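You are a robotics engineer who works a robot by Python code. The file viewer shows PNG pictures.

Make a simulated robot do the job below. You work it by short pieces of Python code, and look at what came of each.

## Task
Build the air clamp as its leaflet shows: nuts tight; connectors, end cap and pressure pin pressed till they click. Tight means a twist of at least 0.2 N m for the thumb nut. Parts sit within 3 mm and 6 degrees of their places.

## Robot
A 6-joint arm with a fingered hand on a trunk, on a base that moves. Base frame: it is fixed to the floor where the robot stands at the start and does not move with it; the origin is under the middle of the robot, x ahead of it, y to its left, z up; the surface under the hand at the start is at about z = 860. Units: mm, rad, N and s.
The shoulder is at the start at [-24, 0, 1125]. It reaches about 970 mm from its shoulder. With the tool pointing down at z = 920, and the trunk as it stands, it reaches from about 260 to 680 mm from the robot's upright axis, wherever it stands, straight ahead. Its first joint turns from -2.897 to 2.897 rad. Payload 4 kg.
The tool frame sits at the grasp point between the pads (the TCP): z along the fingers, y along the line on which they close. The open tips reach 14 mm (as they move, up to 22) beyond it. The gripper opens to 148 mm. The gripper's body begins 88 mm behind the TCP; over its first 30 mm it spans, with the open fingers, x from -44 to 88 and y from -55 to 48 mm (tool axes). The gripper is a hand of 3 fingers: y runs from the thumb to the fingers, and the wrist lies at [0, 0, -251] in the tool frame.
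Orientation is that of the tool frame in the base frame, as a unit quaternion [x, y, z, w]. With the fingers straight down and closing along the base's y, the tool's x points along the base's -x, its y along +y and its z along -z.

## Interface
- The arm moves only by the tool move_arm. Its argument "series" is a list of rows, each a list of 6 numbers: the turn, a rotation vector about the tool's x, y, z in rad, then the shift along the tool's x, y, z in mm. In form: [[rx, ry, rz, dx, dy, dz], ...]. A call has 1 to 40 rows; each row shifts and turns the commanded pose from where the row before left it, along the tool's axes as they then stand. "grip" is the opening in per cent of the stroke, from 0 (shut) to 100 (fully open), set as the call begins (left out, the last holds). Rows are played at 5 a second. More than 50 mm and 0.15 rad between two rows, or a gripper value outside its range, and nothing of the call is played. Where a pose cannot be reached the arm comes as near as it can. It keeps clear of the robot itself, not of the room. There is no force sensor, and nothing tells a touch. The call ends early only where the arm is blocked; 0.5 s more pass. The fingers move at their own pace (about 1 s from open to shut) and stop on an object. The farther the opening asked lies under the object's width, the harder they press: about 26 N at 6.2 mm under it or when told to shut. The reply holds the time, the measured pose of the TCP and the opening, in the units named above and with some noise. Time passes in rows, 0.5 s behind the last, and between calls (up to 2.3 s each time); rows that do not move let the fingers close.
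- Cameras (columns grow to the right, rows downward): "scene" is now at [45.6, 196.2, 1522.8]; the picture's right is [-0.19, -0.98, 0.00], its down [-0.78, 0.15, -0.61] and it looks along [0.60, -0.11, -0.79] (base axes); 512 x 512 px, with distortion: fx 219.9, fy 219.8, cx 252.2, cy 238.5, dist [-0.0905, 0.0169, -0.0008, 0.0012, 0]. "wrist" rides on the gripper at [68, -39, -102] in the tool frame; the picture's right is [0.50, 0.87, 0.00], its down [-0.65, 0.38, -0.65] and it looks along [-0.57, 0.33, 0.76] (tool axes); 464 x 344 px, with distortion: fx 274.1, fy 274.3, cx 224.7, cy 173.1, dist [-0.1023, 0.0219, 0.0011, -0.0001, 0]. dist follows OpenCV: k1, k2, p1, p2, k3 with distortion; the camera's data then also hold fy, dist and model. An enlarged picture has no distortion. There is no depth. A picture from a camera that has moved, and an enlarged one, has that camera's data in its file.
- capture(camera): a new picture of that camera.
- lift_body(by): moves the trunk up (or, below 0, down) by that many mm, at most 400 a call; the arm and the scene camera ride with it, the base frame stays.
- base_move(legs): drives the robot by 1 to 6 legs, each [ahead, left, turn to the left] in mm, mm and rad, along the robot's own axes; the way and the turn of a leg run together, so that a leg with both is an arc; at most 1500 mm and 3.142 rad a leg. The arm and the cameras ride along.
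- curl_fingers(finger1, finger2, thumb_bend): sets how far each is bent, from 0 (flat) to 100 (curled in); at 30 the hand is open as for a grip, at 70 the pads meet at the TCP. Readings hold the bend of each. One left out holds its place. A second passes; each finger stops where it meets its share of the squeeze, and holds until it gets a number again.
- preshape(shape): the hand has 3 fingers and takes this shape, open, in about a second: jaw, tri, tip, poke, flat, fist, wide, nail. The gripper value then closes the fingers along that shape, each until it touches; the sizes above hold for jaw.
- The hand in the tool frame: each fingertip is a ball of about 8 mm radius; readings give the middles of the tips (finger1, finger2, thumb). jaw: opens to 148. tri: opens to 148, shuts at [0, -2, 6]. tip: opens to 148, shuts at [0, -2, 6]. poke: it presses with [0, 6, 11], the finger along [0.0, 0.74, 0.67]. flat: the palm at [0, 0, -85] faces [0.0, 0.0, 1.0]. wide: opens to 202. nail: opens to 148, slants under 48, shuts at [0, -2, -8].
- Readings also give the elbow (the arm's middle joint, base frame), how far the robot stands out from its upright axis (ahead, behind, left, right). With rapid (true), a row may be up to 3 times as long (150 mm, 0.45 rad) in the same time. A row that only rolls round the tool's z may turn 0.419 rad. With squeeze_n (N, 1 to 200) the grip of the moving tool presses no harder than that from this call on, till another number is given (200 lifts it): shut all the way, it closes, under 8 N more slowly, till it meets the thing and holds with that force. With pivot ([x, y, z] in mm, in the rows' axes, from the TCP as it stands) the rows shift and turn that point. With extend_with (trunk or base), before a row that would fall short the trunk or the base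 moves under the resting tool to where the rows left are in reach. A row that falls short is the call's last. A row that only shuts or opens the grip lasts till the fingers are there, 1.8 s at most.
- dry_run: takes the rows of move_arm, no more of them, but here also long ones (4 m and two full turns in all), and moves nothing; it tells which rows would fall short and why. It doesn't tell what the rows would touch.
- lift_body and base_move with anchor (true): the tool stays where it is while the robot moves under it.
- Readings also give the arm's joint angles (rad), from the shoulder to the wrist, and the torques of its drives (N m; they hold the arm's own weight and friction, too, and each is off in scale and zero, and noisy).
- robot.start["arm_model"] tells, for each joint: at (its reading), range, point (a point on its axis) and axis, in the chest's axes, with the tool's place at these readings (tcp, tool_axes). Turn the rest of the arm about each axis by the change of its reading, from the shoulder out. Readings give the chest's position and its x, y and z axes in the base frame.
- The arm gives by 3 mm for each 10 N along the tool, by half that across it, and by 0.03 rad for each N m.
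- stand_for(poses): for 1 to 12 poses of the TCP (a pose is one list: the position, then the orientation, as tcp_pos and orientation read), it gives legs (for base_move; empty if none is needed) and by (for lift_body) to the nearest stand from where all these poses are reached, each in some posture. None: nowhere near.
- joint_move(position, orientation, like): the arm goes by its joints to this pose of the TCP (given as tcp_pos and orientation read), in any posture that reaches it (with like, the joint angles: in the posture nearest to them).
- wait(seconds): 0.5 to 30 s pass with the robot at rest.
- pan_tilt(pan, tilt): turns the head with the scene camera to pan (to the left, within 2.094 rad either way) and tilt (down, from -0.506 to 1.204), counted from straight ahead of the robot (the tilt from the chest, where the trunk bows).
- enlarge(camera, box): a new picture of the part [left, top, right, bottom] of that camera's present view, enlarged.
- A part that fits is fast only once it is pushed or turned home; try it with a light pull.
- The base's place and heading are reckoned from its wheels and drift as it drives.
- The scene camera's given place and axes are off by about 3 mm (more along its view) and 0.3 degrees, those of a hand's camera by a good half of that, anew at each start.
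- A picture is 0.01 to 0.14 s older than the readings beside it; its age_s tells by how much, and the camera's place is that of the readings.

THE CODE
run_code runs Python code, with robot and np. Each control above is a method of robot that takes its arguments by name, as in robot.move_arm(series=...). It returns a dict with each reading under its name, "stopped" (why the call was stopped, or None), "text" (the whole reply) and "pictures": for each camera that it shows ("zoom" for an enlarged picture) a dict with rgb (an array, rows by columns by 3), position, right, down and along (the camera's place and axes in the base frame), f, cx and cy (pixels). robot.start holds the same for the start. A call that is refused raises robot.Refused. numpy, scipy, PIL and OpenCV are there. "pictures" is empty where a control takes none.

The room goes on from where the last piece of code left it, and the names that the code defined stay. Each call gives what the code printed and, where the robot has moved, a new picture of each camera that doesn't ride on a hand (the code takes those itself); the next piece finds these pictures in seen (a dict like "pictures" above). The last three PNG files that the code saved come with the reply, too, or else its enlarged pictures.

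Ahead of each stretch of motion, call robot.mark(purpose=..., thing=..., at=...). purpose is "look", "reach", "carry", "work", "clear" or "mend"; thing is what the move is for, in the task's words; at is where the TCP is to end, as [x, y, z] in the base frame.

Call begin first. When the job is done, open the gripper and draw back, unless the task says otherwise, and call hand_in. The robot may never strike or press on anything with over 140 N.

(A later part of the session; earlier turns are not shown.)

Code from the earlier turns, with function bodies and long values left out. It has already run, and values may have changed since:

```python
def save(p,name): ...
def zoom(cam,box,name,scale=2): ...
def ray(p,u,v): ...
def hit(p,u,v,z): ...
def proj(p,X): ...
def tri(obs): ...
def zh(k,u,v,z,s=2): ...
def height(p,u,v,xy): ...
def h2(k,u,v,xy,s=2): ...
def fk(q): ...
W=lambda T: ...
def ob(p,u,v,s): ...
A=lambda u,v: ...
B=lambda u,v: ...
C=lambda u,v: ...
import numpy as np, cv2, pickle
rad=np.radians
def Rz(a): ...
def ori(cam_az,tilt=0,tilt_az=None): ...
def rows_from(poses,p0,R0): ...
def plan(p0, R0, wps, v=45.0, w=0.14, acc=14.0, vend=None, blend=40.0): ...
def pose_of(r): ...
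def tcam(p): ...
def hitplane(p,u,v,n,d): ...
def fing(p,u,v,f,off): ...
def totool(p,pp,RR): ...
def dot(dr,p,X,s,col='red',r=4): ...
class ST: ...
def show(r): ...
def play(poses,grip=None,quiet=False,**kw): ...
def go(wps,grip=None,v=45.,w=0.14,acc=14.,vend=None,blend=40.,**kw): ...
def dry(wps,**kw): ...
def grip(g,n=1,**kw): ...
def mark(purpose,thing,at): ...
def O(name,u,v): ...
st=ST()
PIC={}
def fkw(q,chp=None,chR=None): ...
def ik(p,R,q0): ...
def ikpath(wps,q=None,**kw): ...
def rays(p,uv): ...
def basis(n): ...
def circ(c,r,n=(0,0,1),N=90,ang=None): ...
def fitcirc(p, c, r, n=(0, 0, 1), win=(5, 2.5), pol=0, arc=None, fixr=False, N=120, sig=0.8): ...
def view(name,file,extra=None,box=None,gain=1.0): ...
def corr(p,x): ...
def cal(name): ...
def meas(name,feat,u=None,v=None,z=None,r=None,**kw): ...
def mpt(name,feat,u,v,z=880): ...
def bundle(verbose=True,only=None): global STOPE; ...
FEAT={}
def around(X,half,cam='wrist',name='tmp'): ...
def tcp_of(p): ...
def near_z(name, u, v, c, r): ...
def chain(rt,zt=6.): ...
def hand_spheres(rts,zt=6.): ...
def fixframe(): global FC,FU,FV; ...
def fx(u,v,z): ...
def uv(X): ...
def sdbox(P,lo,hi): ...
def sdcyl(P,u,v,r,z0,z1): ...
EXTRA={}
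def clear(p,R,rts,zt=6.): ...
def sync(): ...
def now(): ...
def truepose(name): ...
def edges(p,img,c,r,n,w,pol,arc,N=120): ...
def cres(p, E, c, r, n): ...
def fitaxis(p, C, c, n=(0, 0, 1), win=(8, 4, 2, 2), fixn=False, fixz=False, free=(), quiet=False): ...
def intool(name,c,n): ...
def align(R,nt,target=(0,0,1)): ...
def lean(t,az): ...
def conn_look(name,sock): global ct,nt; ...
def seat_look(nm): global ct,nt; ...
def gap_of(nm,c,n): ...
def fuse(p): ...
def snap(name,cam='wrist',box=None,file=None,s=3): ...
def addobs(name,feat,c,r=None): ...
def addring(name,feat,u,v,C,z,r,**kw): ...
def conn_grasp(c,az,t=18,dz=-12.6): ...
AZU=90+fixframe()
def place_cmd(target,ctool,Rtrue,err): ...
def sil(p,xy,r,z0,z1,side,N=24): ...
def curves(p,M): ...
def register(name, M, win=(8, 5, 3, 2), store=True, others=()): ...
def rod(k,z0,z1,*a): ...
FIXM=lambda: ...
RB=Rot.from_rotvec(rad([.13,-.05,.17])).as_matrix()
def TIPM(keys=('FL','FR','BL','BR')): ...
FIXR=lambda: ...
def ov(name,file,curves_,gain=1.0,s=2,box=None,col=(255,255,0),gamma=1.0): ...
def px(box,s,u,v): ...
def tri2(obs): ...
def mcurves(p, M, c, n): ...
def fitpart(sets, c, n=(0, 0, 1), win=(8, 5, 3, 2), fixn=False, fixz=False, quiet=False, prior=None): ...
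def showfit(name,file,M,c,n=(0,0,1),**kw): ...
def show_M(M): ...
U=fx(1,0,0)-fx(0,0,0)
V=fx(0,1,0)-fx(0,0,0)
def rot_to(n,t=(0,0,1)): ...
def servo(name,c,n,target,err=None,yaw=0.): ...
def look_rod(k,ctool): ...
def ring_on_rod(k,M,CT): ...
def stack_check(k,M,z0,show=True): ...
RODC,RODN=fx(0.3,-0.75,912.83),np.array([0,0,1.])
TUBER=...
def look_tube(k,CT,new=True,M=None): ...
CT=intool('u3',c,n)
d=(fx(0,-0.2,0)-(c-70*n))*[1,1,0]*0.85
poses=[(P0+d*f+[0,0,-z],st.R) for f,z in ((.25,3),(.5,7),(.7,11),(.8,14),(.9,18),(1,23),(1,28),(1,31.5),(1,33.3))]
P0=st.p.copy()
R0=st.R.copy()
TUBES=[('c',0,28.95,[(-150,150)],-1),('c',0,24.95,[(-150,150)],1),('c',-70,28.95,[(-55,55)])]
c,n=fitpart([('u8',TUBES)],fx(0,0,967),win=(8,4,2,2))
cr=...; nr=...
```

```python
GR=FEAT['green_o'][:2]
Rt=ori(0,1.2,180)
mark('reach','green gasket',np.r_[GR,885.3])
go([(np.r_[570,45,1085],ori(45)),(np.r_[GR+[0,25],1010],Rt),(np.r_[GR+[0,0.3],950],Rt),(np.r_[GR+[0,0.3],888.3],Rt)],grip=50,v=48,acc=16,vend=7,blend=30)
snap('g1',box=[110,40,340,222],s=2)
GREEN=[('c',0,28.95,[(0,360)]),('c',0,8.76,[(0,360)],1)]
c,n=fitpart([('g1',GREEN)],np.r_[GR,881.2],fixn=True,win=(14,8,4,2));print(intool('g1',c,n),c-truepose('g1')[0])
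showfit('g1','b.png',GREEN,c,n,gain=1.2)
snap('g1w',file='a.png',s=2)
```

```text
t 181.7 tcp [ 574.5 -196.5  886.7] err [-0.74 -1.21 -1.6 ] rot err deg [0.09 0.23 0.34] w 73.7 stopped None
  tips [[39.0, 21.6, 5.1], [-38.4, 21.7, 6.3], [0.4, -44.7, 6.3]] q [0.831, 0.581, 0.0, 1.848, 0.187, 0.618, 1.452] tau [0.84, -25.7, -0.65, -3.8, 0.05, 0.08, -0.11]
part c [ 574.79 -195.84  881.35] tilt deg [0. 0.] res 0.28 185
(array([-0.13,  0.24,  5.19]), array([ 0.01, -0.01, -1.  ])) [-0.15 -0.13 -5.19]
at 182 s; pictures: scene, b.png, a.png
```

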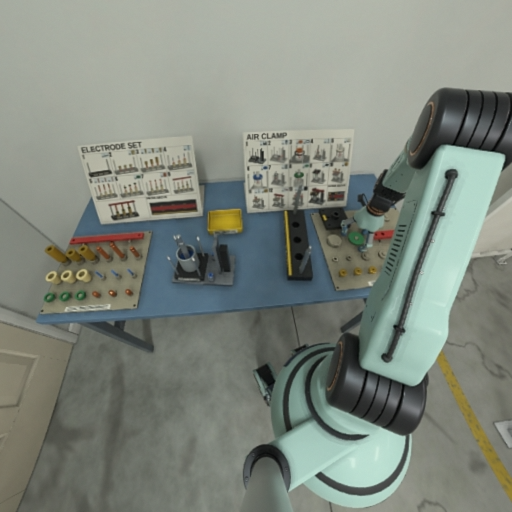

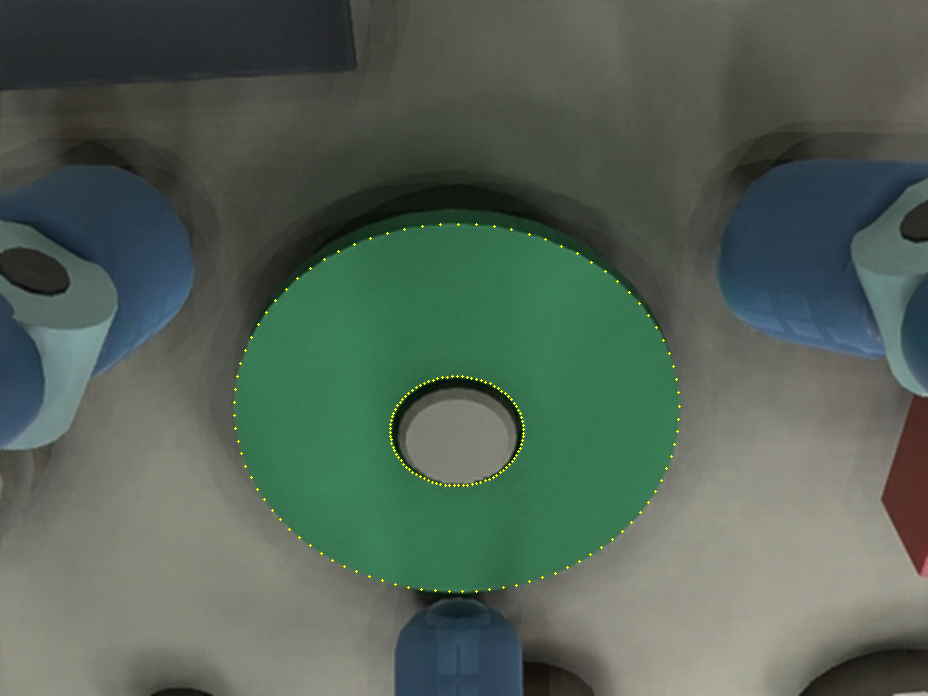

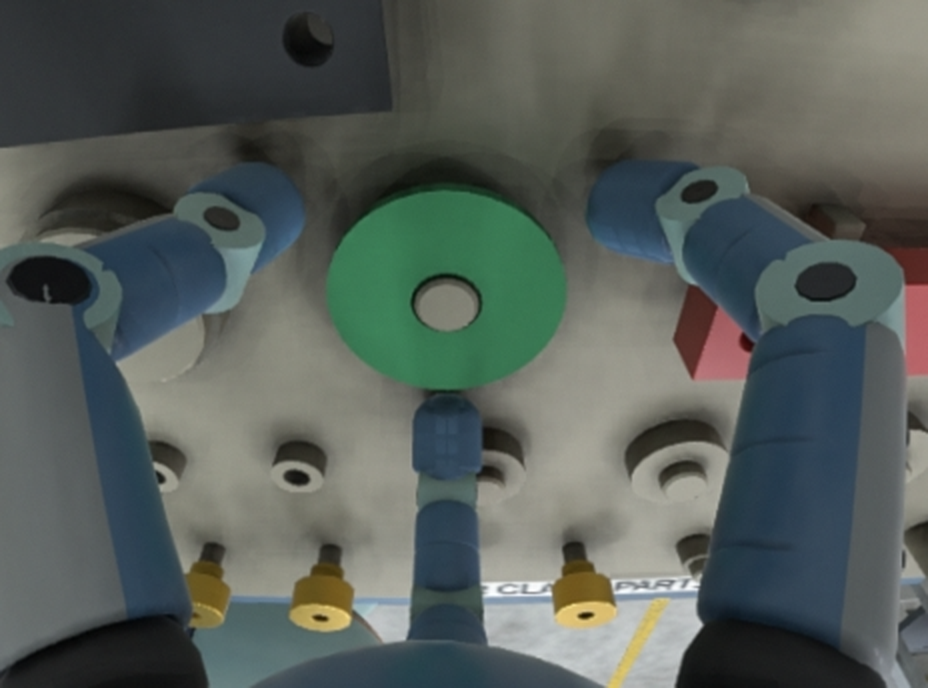

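```python
pg=st.p+[0,0,-1.3]
play([(pg,Rt)]*5,grip=0,squeeze_n=8)
snap('g2',box=[110,40,340,222],s=2)
GREENH=[('c',0,28.95,[(-40,40),(85,160),(200,275)]),('c',0,8.76,[(0,360)],1)]
c,n=fitpart([('g2',GREENH)],np.r_[GR,881.2],win=(10,6,4,2));CT=intool('g2',c,n);print(CT)
showfit('g2','b.png',GREENH,c,n,gain=1.2)
```

```text
t 183.2 tcp [ 575.9 -195.4  884.8] err [ 0.66 -0.11 -2.2 ] rot err deg [0.09 0.23 0.34] w 53.5 stopped None
  tips [[30.9, 17.0, 6.1], [-30.3, 16.7, 5.6], [1.0, -33.3, 5.5]] q [0.829, 0.583, 0.0, 1.848, 0.187, 0.614, 1.454] tau [1.02, -24.66, -0.44, -4.35, -0.1, 0.13, -0.12]
part c [ 576.25 -196.1   881.74] tilt deg [ 0.98 -0.27] res 0.29 151
(array([0.57, 1.35, 2.96]), array([ 0.03, -0.01, -1.  ]))
at 183 s; pictures: scene, b.png
```

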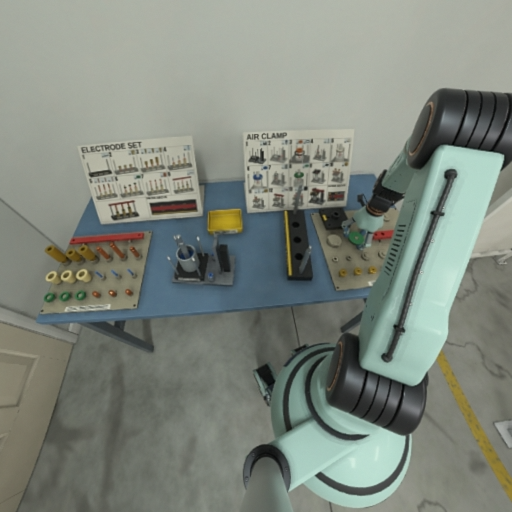

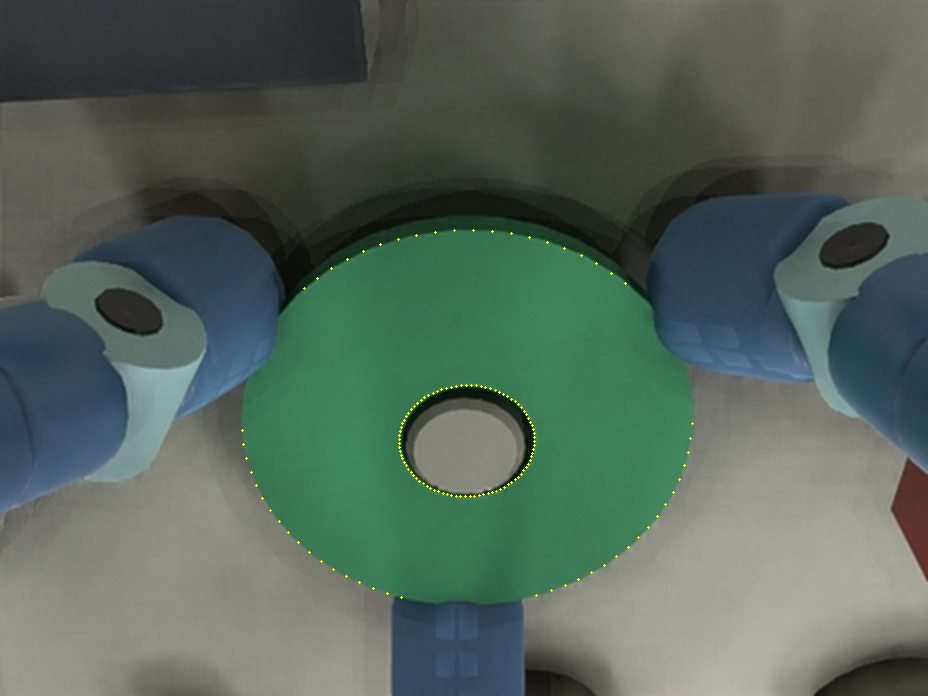

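```python
Rf0=ori(AZU,1.2,AZU+180);Rf=RB@Rf0
tip=fx(0.0,-0.68,0)
tgt=np.r_[tip[:2],1038]-Rf0@(CT[0]*[.6,.6,1])-[-0.2,-0.3,-2.4]
mark('carry','green gasket',tgt)
P0=st.p.copy()
poses=[(P0+[0,0,2.5],Rt),(P0+[0,0,8],Rt)]
poses+=plan(poses[-1][0],Rt,[(P0+[0,0,70],Rt),(np.r_[570,-50,1075],ori(25)),(np.r_[565,150,1095],ori(55)),(np.r_[tgt[:2],1098],Rf),(np.r_[tgt[:2],1074],Rf)],v=46,acc=14,vend=9,blend=30)
poses+=plan(poses[-1][0],Rf,[(tgt,Rf)],v=7,acc=7,vend=4)
play(poses)
snap('g3',box=[110,40,340,222],s=2)
snap('g3f',box=[100,10,360,205],file='b.png',s=2)
GREENR=[('c',0,28.95,[(-40,40),(85,160),(200,275)]),('c',0,8.76,[(-110,110)],1)]
RODC,RODN=fx(0.0,-0.68,912.83),np.array([0,0,1.])
def ring_on_rod(k,M,CT):
    register(k+'f',TIPM(('FL','BL'))+[rod('FL',900,980),rod('BL',900,980)],win=(6,4,2,2))
    pt,Rr=truepose(k)
    cr,nr=fitpart([(k,[('c',137.7,6,[(0,360)])])],RODC,RODN,win=(6,4,2,2),fixn=True,fixz=True)
    c,n=fitpart([(k,M)],pt+Rr@CT[0],Rr@CT[1],win=(10,6,4,2,2))
    print('rod tip',uv(cr+140*nr),'ring',uv(c),'tool',intool(k,c,n),'err',pt-st.p)
    return c,n,cr,nr
c,n,cr,nr=ring_on_rod('g3',GREENR,CT)
showfit('g3','a.png',GREENR,c,n)
```

```text
t 189.1 tcp [ 499.7  397.7 1064.2] err [ 0.6   0.18 20.83] rot err deg [ 0.73 -0.58  0.17] w 0.6 stopped None
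  tips [[6.8, 3.2, 6.7], [-6.8, 3.9, 4.6], [-0.3, -5.7, 5.2]] q [-0.459, 0.314, 0.0, 1.651, -0.051, 1.025, 1.461] tau [-0.88, 15.9, -0.5, 6.62, 0.71, 0.45, -0.14]
reg [-0.65 -0.06  1.65 -0.05  0.03  0.02] res 0.23 127
part c [498.03 396.13 912.83] tilt deg [0. 0.] res 0.46 36
part c [ 500.42  397.49 1058.83] tilt deg [ 5.18 -3.95] res 0.28 37
rod tip [   1.13   -2.29 1052.83] ring [  -0.5    -0.08 1058.83] tool (array([0.61, 0.84, 4.42]), array([ 0.04,  0.1 , -0.99])) err [ 0.22 -0.18 19.87]
at 189 s; pictures: scene, b.png, a.png
```

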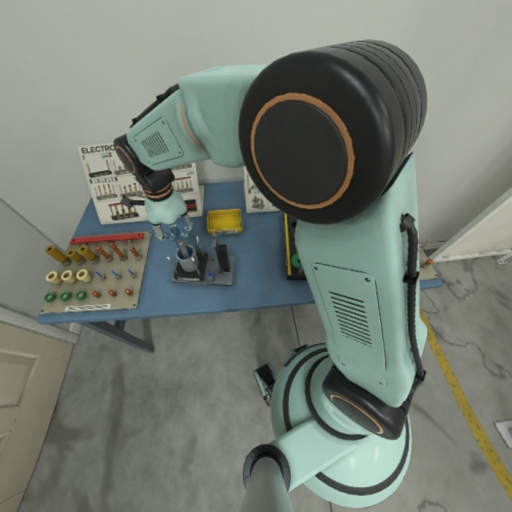

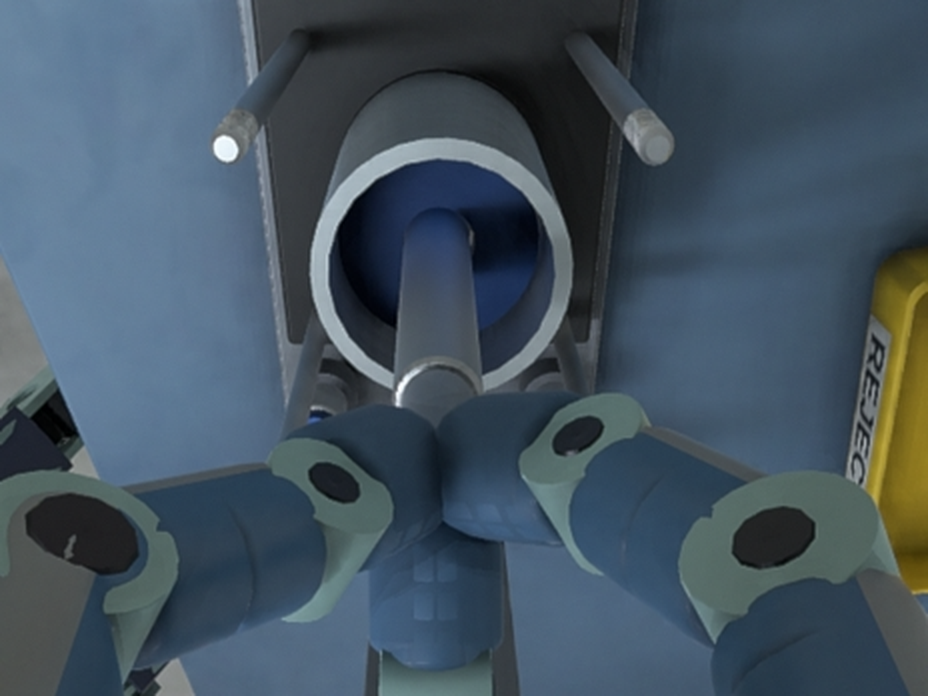

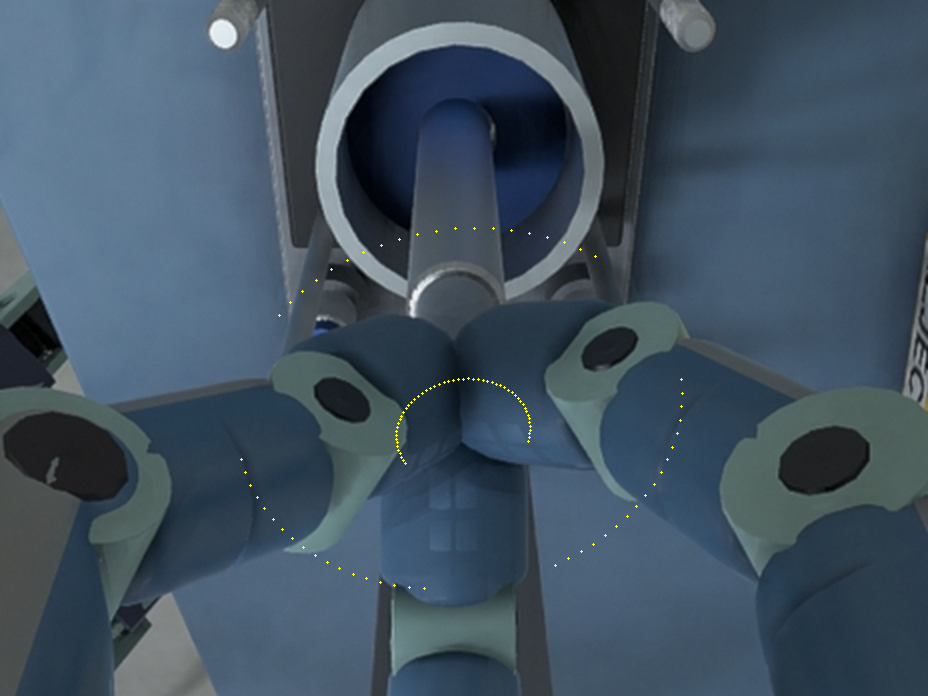

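```python
P0=st.p.copy();R0=st.R.copy()
mark('mend','green gasket',np.r_[P0[:2],1090])
go([(np.r_[P0[:2],1090],R0)],v=20,acc=10,vend=12)
snap('m1',box=[100,10,360,205],file='a.png',s=2)
snap('m1s',cam='scene',box=[265,215,345,295],file='b.png',s=2)
snap('m1w',file='c.png',s=2)
```

```text
t 190.2 tcp [ 499.9  398.6 1088.8] err [ 0.8   1.08 -1.2 ] rot err deg [0.11 0.14 0.08] w 0.0 stopped None
  tips [[5.2, 3.3, 7.0], [-5.9, 3.3, 6.1], [-0.3, -6.6, 5.9]] q [-0.461, 0.293, 0.0, 1.6, -0.045, 1.112, 1.457] tau [-0.35, -21.7, -0.68, -5.85, -0.01, 0.17, -0.15]
at 190 s; pictures: scene, a.png, b.png, c.png
```

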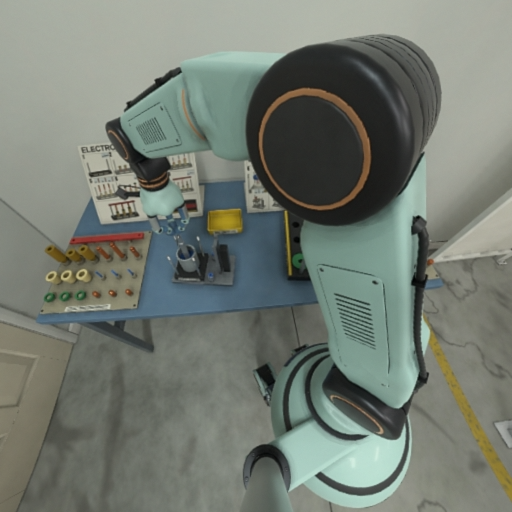

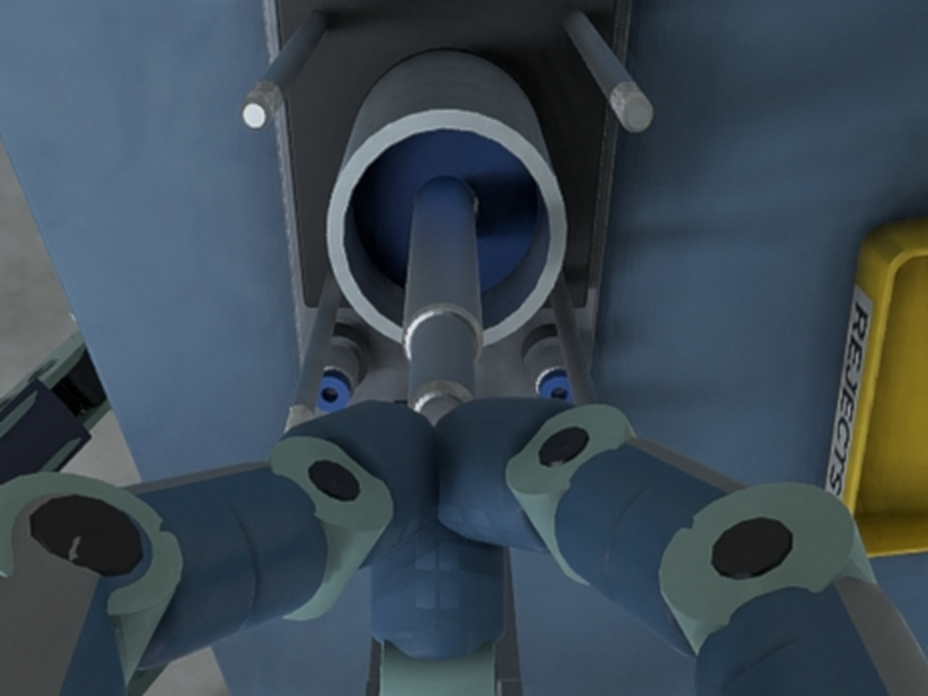

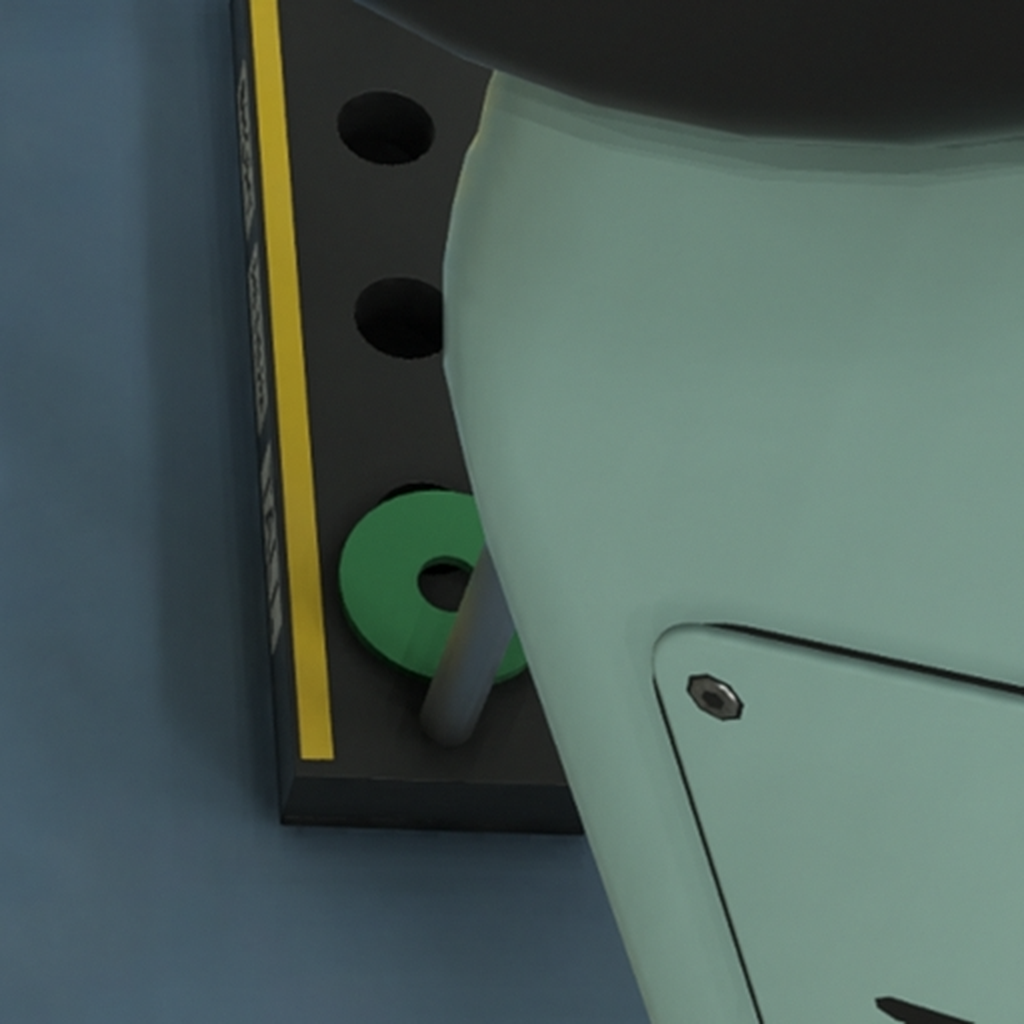

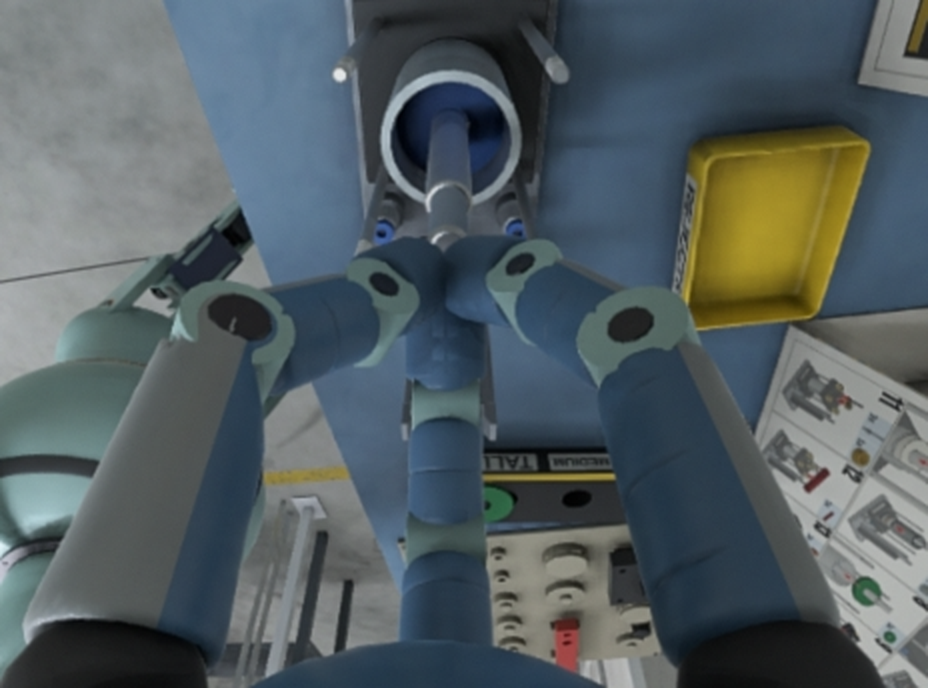

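```python
snap('m1z',box=[200,205,330,302],file='a.png',s=2)
snap('m1s2',cam='scene',box=[275,235,325,285],file='b.png',s=2)
p=cal('m1s')
for z in (890,895,900,905,910):
    print(z,fitcirc(p,hit(p,*O('m1s',449,585)[1:],z),28.95,win=(8,4,2),arc=[(120,285)])[:3])
print('bar corner bottom',hit(p,*O('m1s',281,823)[1:],863),hit(p,*O('m1s',580,833)[1:],863))
for z in (885,890,893,895,900):print(z,'bar top corner',hit(p,*O('m1s',300,776)[1:],z),'post foot',hit(p,*O('m1s',447,720)[1:],z))
print([n for n in PIC if PIC[n]['cam']=='scene'])
```

```text
890 (array([490.36,  34.17, 890.  ]), np.float64(29.180879921457297), 0.0038496742776633836)
895 (array([487.56,  35.66, 895.  ]), np.float64(28.957293062047736), 0.003849653156101454)
900 (array([484.77,  37.15, 900.  ]), np.float64(28.735944153188008), 0.011134384493569151)
905 (array([481.97,  38.64, 905.  ]), np.float64(28.502363530873073), 0.005305344948671705)
910 (array([479.17,  40.14, 910.  ]), np.float64(28.267563268129248), 0.011134455587526865)
bar corner bottom [437.42  84.77 863.  ] [428.91   7.32 863.  ]
885 bar top corner [439.96  82.35 885.  ] post foot [452.96  41.58 885.  ]
890 bar top corner [437.58  83.45 890.  ] post foot [450.48  43.   890.  ]
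893 bar top corner [436.15  84.11 893.  ] post foot [448.99  43.85 893.  ]
895 bar top corner [435.2   84.56 895.  ] post foot [448.    44.42 895.  ]
900 bar top corner [432.82  85.66 900.  ] post foot [445.52  45.84 900.  ]
['s2tray', 'zfix', 'ztray', 'f1s', 'c1s', 'o4s', 'o5s', 's_pr0', 'p1s', 'leaf', 'sc', 'm1s', 'm1s2']
at 190 s; pictures: a.png, b.png
```

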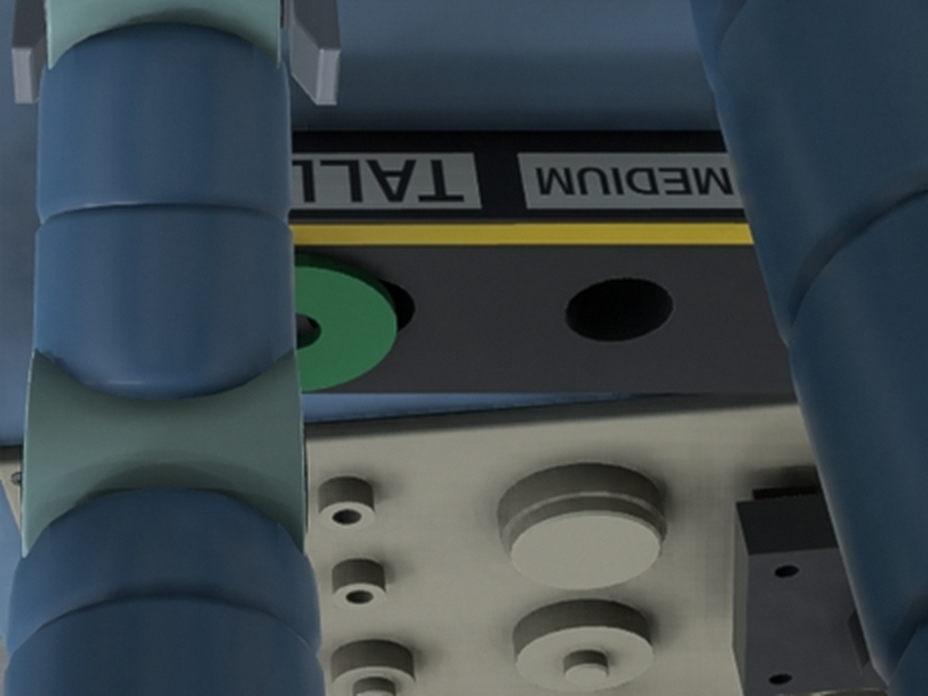

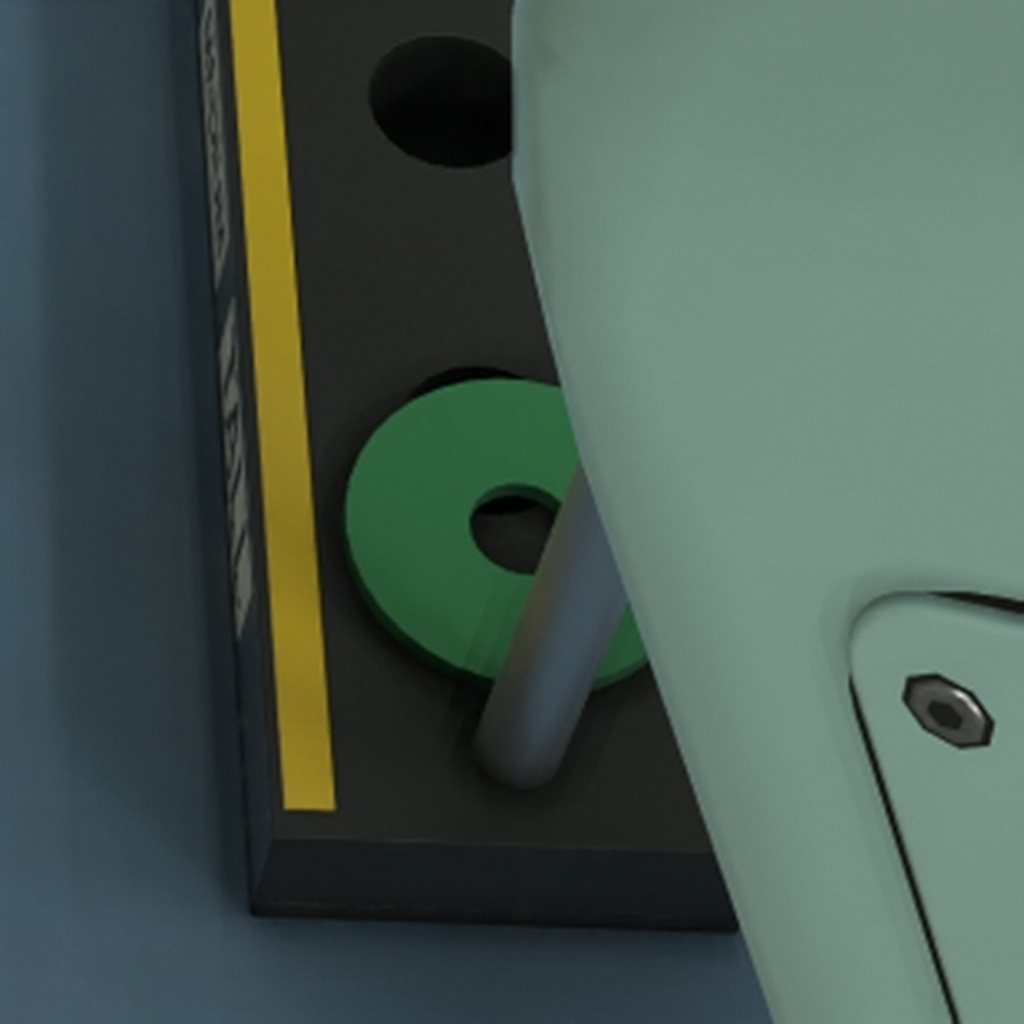

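```python
p=cal('m1s')
for z in (891,):
    hM=fitcirc(p,hit(p,*O('m1s',403,318)[1:],z),14,win=(5,3,2),arc=(70,290),pol=1);print('medium',hM)
    hS=fitcirc(p,hit(p,*O('m1s',386,128)[1:],z),14,win=(5,3,2),pol=1);print('short',hS)
    pz=cal('m1z');print('wrist medium',fitcirc(pz,hit(pz,*O('m1z',619,309)[1:],z),14,win=(5,3,2),pol=1))
print(tri2([('m1s',proj(p,hM[0])),('m1z',px((0,0),2,619,309))]))
print('bar edges',hit(p,*O('m1s',300,776)[1:],891),hit(p,*O('m1s',246,10)[1:],891),hit(pz,*O('m1z',400,393)[1:],891),hit(pz,*O('m1z',700,393)[1:],891),hit(pz,*O('m1z',400,222)[1:],891),hit(pz,*O('m1z',700,221)[1:],891))
pl=cal('leaf');print('far post foot',hit(pl,*O('leaf',585,1120)[1:],891))
f=hit(pl,*O('leaf',585,1120)[1:],891);print('far post top z',near_z('leaf',655,820,f,0))
view('m1s','a.png');view('m1z','b.png')
```

```text
medium (array([576.6 ,  29.56, 891.  ]), np.float64(14.268238321311362), 0.04036785912785672, 70)
short (array([646.06,  21.67, 891.  ]), np.float64(14.34429460544432), 0.21988623739250465, 120)
wrist medium (array([577.75,  31.14, 891.  ]), np.float64(14.314766942319876), 0.010172532061522124, 120)
(array([578.22,  28.87, 889.02]), [0.19, 0.19])
bar edges [437.1   83.67 891.  ] [695.66  55.71 891.  ] [517.47  -1.71 891.  ] [602.01 -11.54 891.  ] [520.73  76.09 891.  ] [597.45  67.57 891.  ]
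far post foot [705.41  14.42 891.  ]
far post top z 1031.2520135197824
at 190 s; pictures: a.png, b.png
```

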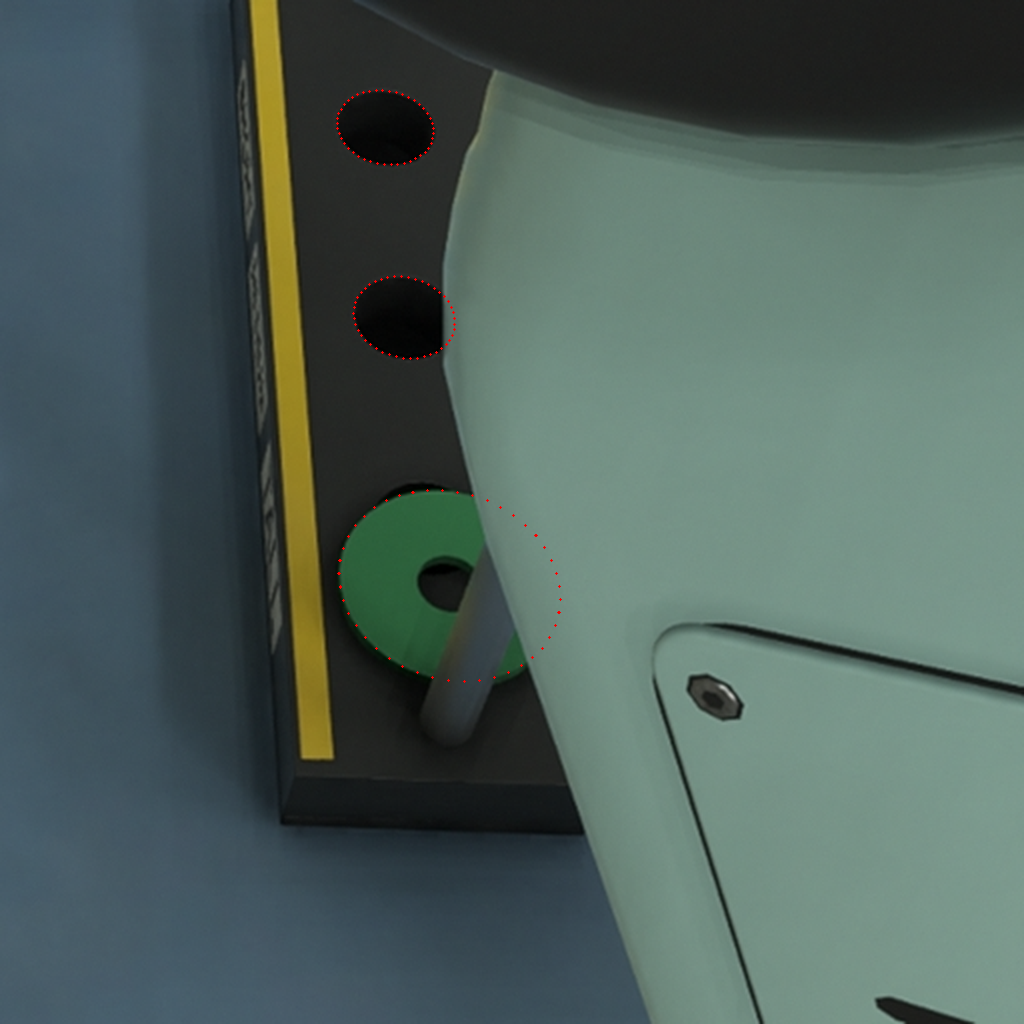

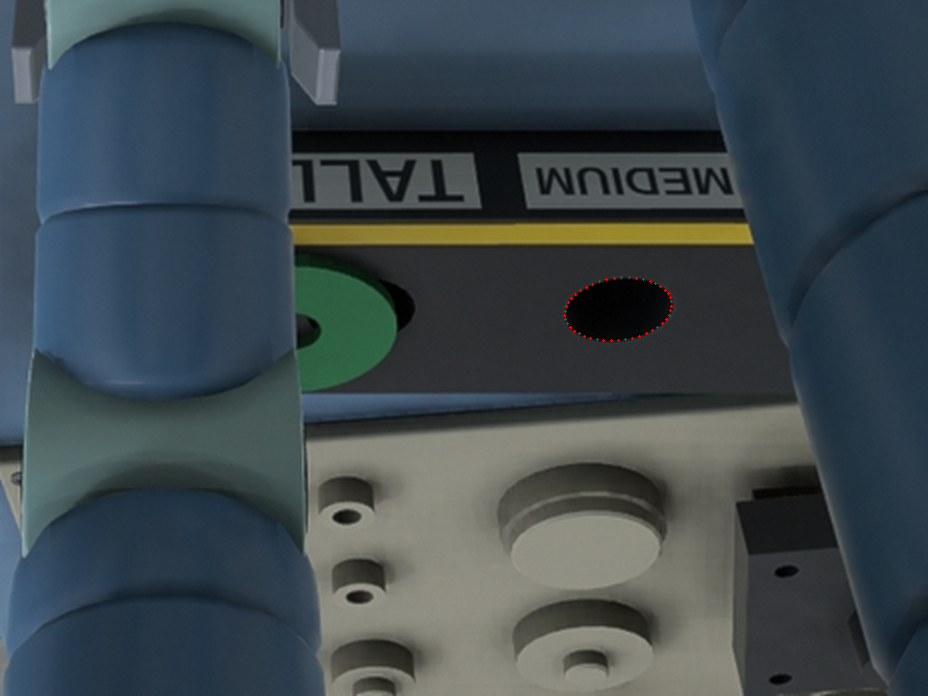

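```python
HM=np.array([577.5,29.3]);BAZ=-6.4;bx=np.array([np.cos(rad(BAZ)),np.sin(rad(BAZ))]);by=np.array([-bx[1],bx[0]])
PA=HM-128*bx;PB=HM+128*bx
for nm,P_ in (('postA',PA),('postB',PB)):
    u_,v_,_=uv(np.r_[P_,0]);EXTRA[nm]=(lambda P,u_=u_,v_=v_: sdcyl(P,u_,v_,7.5,890,1033))
G0=np.array([488.3,35.3]);GT=HM-35*bx+19.5*by
CAZ=BAZ+30;e=np.array([np.cos(rad(CAZ)),np.sin(rad(CAZ))])
Rd=ori(CAZ,2,CAZ+180)
H0=G0+43.5*e;print(H0,GT,GT+43.5*e)
try:
    for z in (1040,1000,960,925,905): print(z,clear(np.r_[H0,z],Rd,43.5))
    print(clear(np.r_[GT+45*e,905],Rd,43.5),clear(np.r_[GT,899],ori(CAZ),43.5))
except Exception as ex: print('err',ex)
dry([(np.r_[545,150,1085],ori(45)),(np.r_[H0+[6,3],1060],Rd),(np.r_[H0+[2,1],990],Rd),(np.r_[H0,930],Rd)])
```

```text
[528.16  52.72] [544.89  52.58] [584.75  70.  ]
1040 [('postA', (19.2, 'f')), ('postB', (117.9, 'f')), ('anvil', (162.0, 'f'))]
1000 [('postA', (8.5, 'f')), ('postB', (109.3, 'f')), ('anvil', (150.0, 'f'))]
960 [('postA', (6.9, 'f')), ('postB', (104.0, 'c')), ('anvil', (144.6, 'f'))]
925 [('postA', (6.9, 'f')), ('postB', (97.1, 'c')), ('anvil', (144.6, 'f'))]
905 [('postA', (6.9, 'f')), ('postB', (97.0, 'c')), ('anvil', (144.6, 'f'))]
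[('postB', (52.9, 'f')), ('postA', (58.3, 'f')), ('anvil', (153.2, 'f'))] [('postA', (21.9, 'f')), ('postB', (81.9, 'c')), ('anvil', (149.6, 'f'))]
14 every row is in reach
fingertips at the last pose, as now bent (base frame): [[532.0, 50.0, 921.0], [521.0, 51.0, 921.0], [528.0, 60.0, 922.0]]
at 190 s; pictures: scene
```

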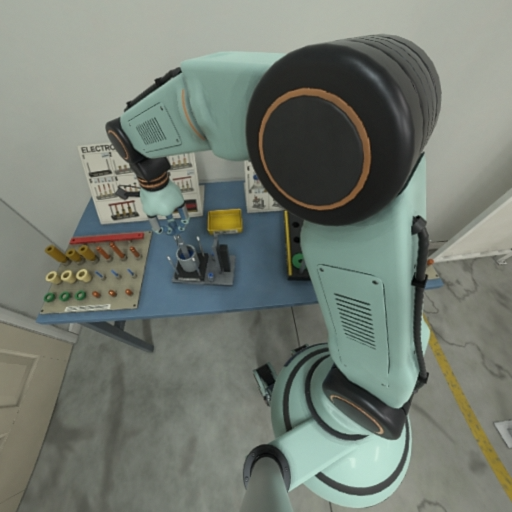

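```python
mark('mend','green gasket',np.r_[H0+[6,3],1060])
go([(np.r_[545,170,1088],ori(45)),(np.r_[H0+[6,3],1060],Rd)],grip=48,v=46,acc=16,vend=10)
snap('m2w',file='a.png',s=2)
snap('m2',box=[120,0,360,180],file='b.png',s=2)
```

```text
t 192.8 tcp [ 534.8   55.5 1057. ] err [ 0.64 -0.22 -3.  ] rot err deg [ 0.04  0.41 -0.02] w 71.4 stopped None
  tips [[38.1, 21.9, 5.9], [-36.7, 22.1, 6.0], [-0.7, -44.1, 6.5]] q [0.316, 0.038, 0.0, 2.061, 0.073, 0.89, 1.663] tau [-0.25, -15.53, -0.42, -5.34, -0.16, 0.08, -0.1]
at 193 s; pictures: scene, a.png, b.png
```

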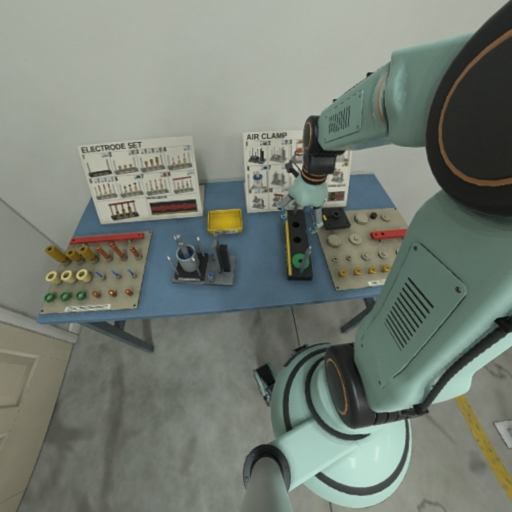

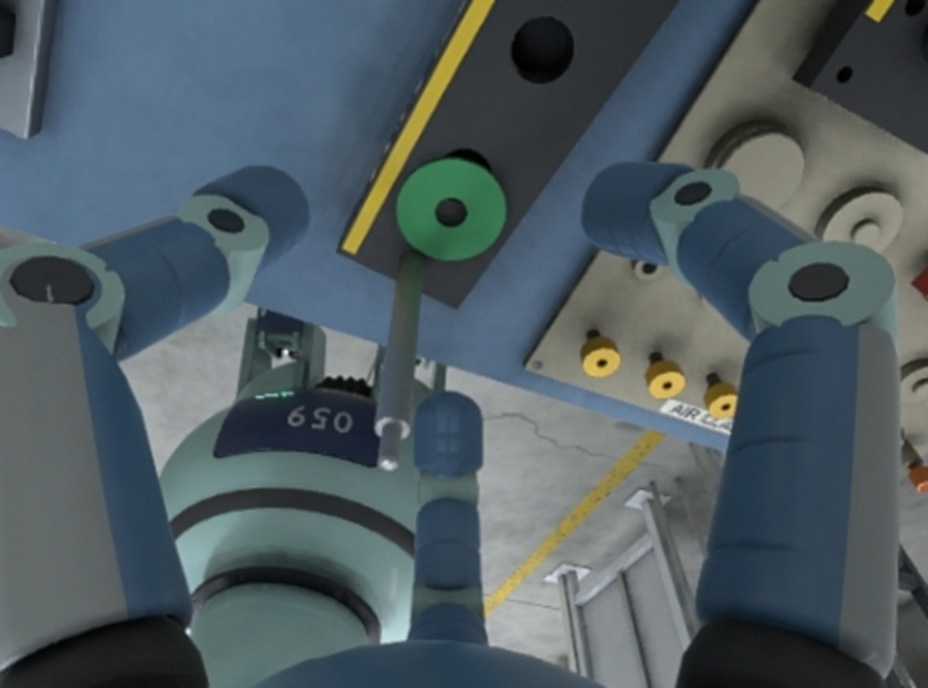

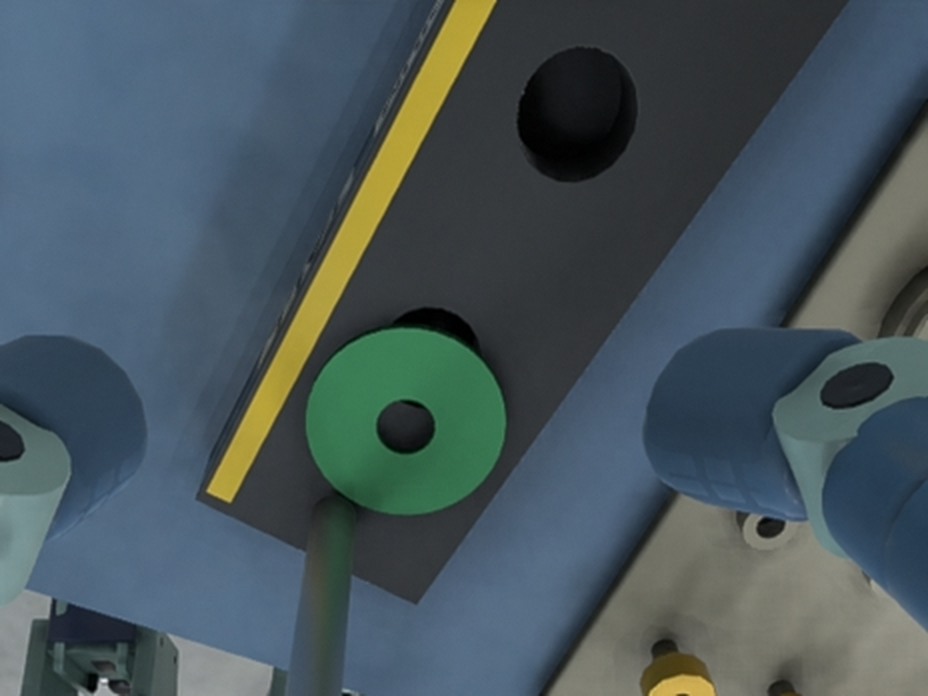

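```python
snap('m2s',cam='scene',box=[275,225,330,280],s=2)
c,n=fitpart([('m2',GREEN)],np.r_[G0,895],fixn=True,win=(14,8,4,2))
GREENS=[('c',0,28.95,[(60,300)]),('c',0,8.76,[(0,360)],1)]
c2,n=fitpart([('m2',GREEN),('m2s',GREENS)],c,fixn=True,win=(6,4,2));G0=c2[:2];ZG=c2[2]
HOLE=[('c',0,14.3,[(0,360)],1)]
h,_=fitpart([('m2',HOLE),('m2s',HOLE)],np.r_[HM,ZG-4],fixn=True,win=(10,6,4,2))
p=cal('m2');print(fitcirc(p,h,14.3,pol=1),fitcirc(p,np.r_[h[:2]-70*bx,h[2]],14.3,pol=1,arc=(235,345),fixr=True))
print('corner',hit(p,*O('m2',197,495)[1:],h[2]),hit(p,*O('m2',416,603)[1:],h[2]),hit(p,*O('m2',845,5)[1:],h[2]))
cp,_=fitpart([('m2',[('s',7,5,60)]),('m2s',[('s',7,5,60)])],np.r_[PA,891],fixn=True,fixz=True,win=(8,4,2))
pw=cal('m2w');print('post top',near_z('m2w',389,463,cp,0),'shoulder',near_z('m2w',392,430,cp,0))
ov('m2','a.png',[circ(c2,28.95),circ(h,14.3),circ(np.r_[h[:2]-70*bx,h[2]],14.3),circ(cp,7)],gain=1.5)
ov('m2s','b.png',[circ(c2,28.95),circ(h,14.3),circ(np.r_[h[:2]-70*bx,h[2]],14.3),circ(cp,7)],gain=1.5,s=1.5)
```

```text
part c [488.9   34.65 893.53] tilt deg [0. 0.] res 0.25 185
part c [488.69  34.79 892.92] tilt deg [0. 0.] res 0.27 312
part c [578.17  28.43 888.62] tilt deg [0. 0.] res 0.37 183
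(array([577.97,  28.11, 888.62]), np.float64(14.560393099492137), 0.20153400973650062, 118) (array([508.56,  36.04, 888.62]), 14.3, 0.04785568331892362, 36)
corner [440.06  83.8  888.62] [430.04   4.88 888.62] [622.51 -16.95 888.62]
part c [451.11  42.7  891.  ] tilt deg [0. 0.] res 0.25 98
post top 1034.5591207816158 shoulder 1018.4560401806873
at 193 s; pictures: a.png, b.png
```

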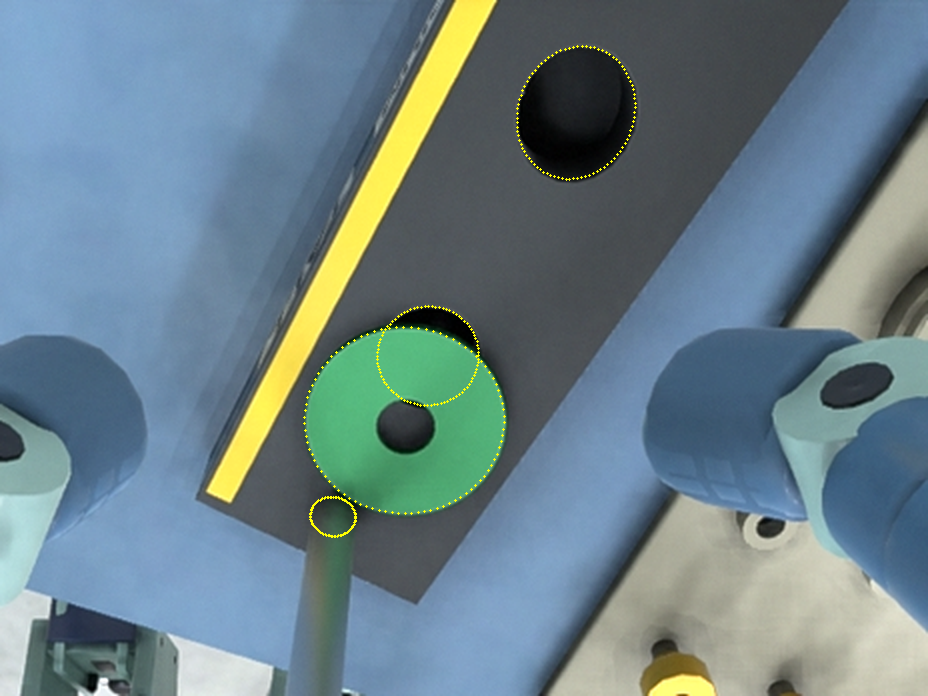

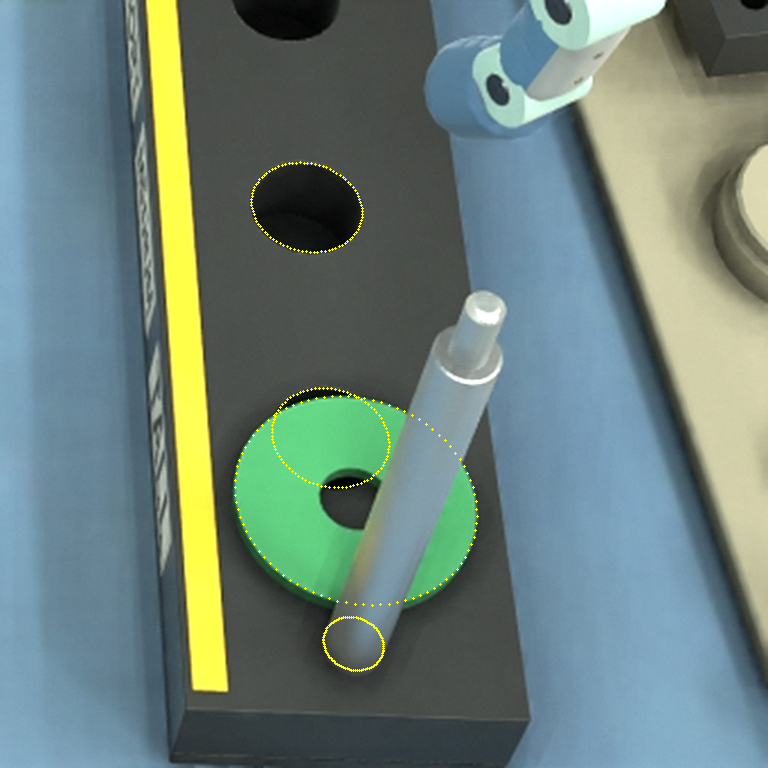

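```python
HM=np.array([578.1,28.3]);GT=HM-35*bx+19.5*by
F2=np.array([-37.6,21.7,6.0])
def f2_tcp(ball,R): return np.array(ball)-R@F2
t1=f2_tcp(np.r_[G0,905.5],Rd)-[0.5,0,-2.3]
print(t1)
mark('mend','green gasket',t1)
go([(t1+[1.5,0,90],Rd),(t1,Rd)],v=30,acc=12,vend=6)
snap('m3',box=[160,120,290,250],file='a.png',s=2)
pt,Rr=truepose('m3');print('ball',pt+Rr@F2)
snap('m3w',file='b.png',s=2)
snap('m3s',cam='scene',box=[275,230,325,280],file='c.png',s=1.5)
```

```text
[527.76  52.06 915.31]
t 194.8 tcp [527.   52.5 911.6] err [-0.76  0.44 -3.71] rot err deg [0.14 0.29 0.21] w 71.4 stopped None
  tips [[38.1, 21.9, 5.9], [-36.7, 22.1, 6.0], [-0.7, -44.1, 6.5]] q [0.307, 0.305, 0.0, 2.218, 0.12, 0.468, 1.609] tau [0.46, -19.16, -0.53, -3.66, 0.04, 0.05, -0.13]
ball [487.54  35.88 904.91]
at 195 s; pictures: scene, a.png, b.png, c.png
```

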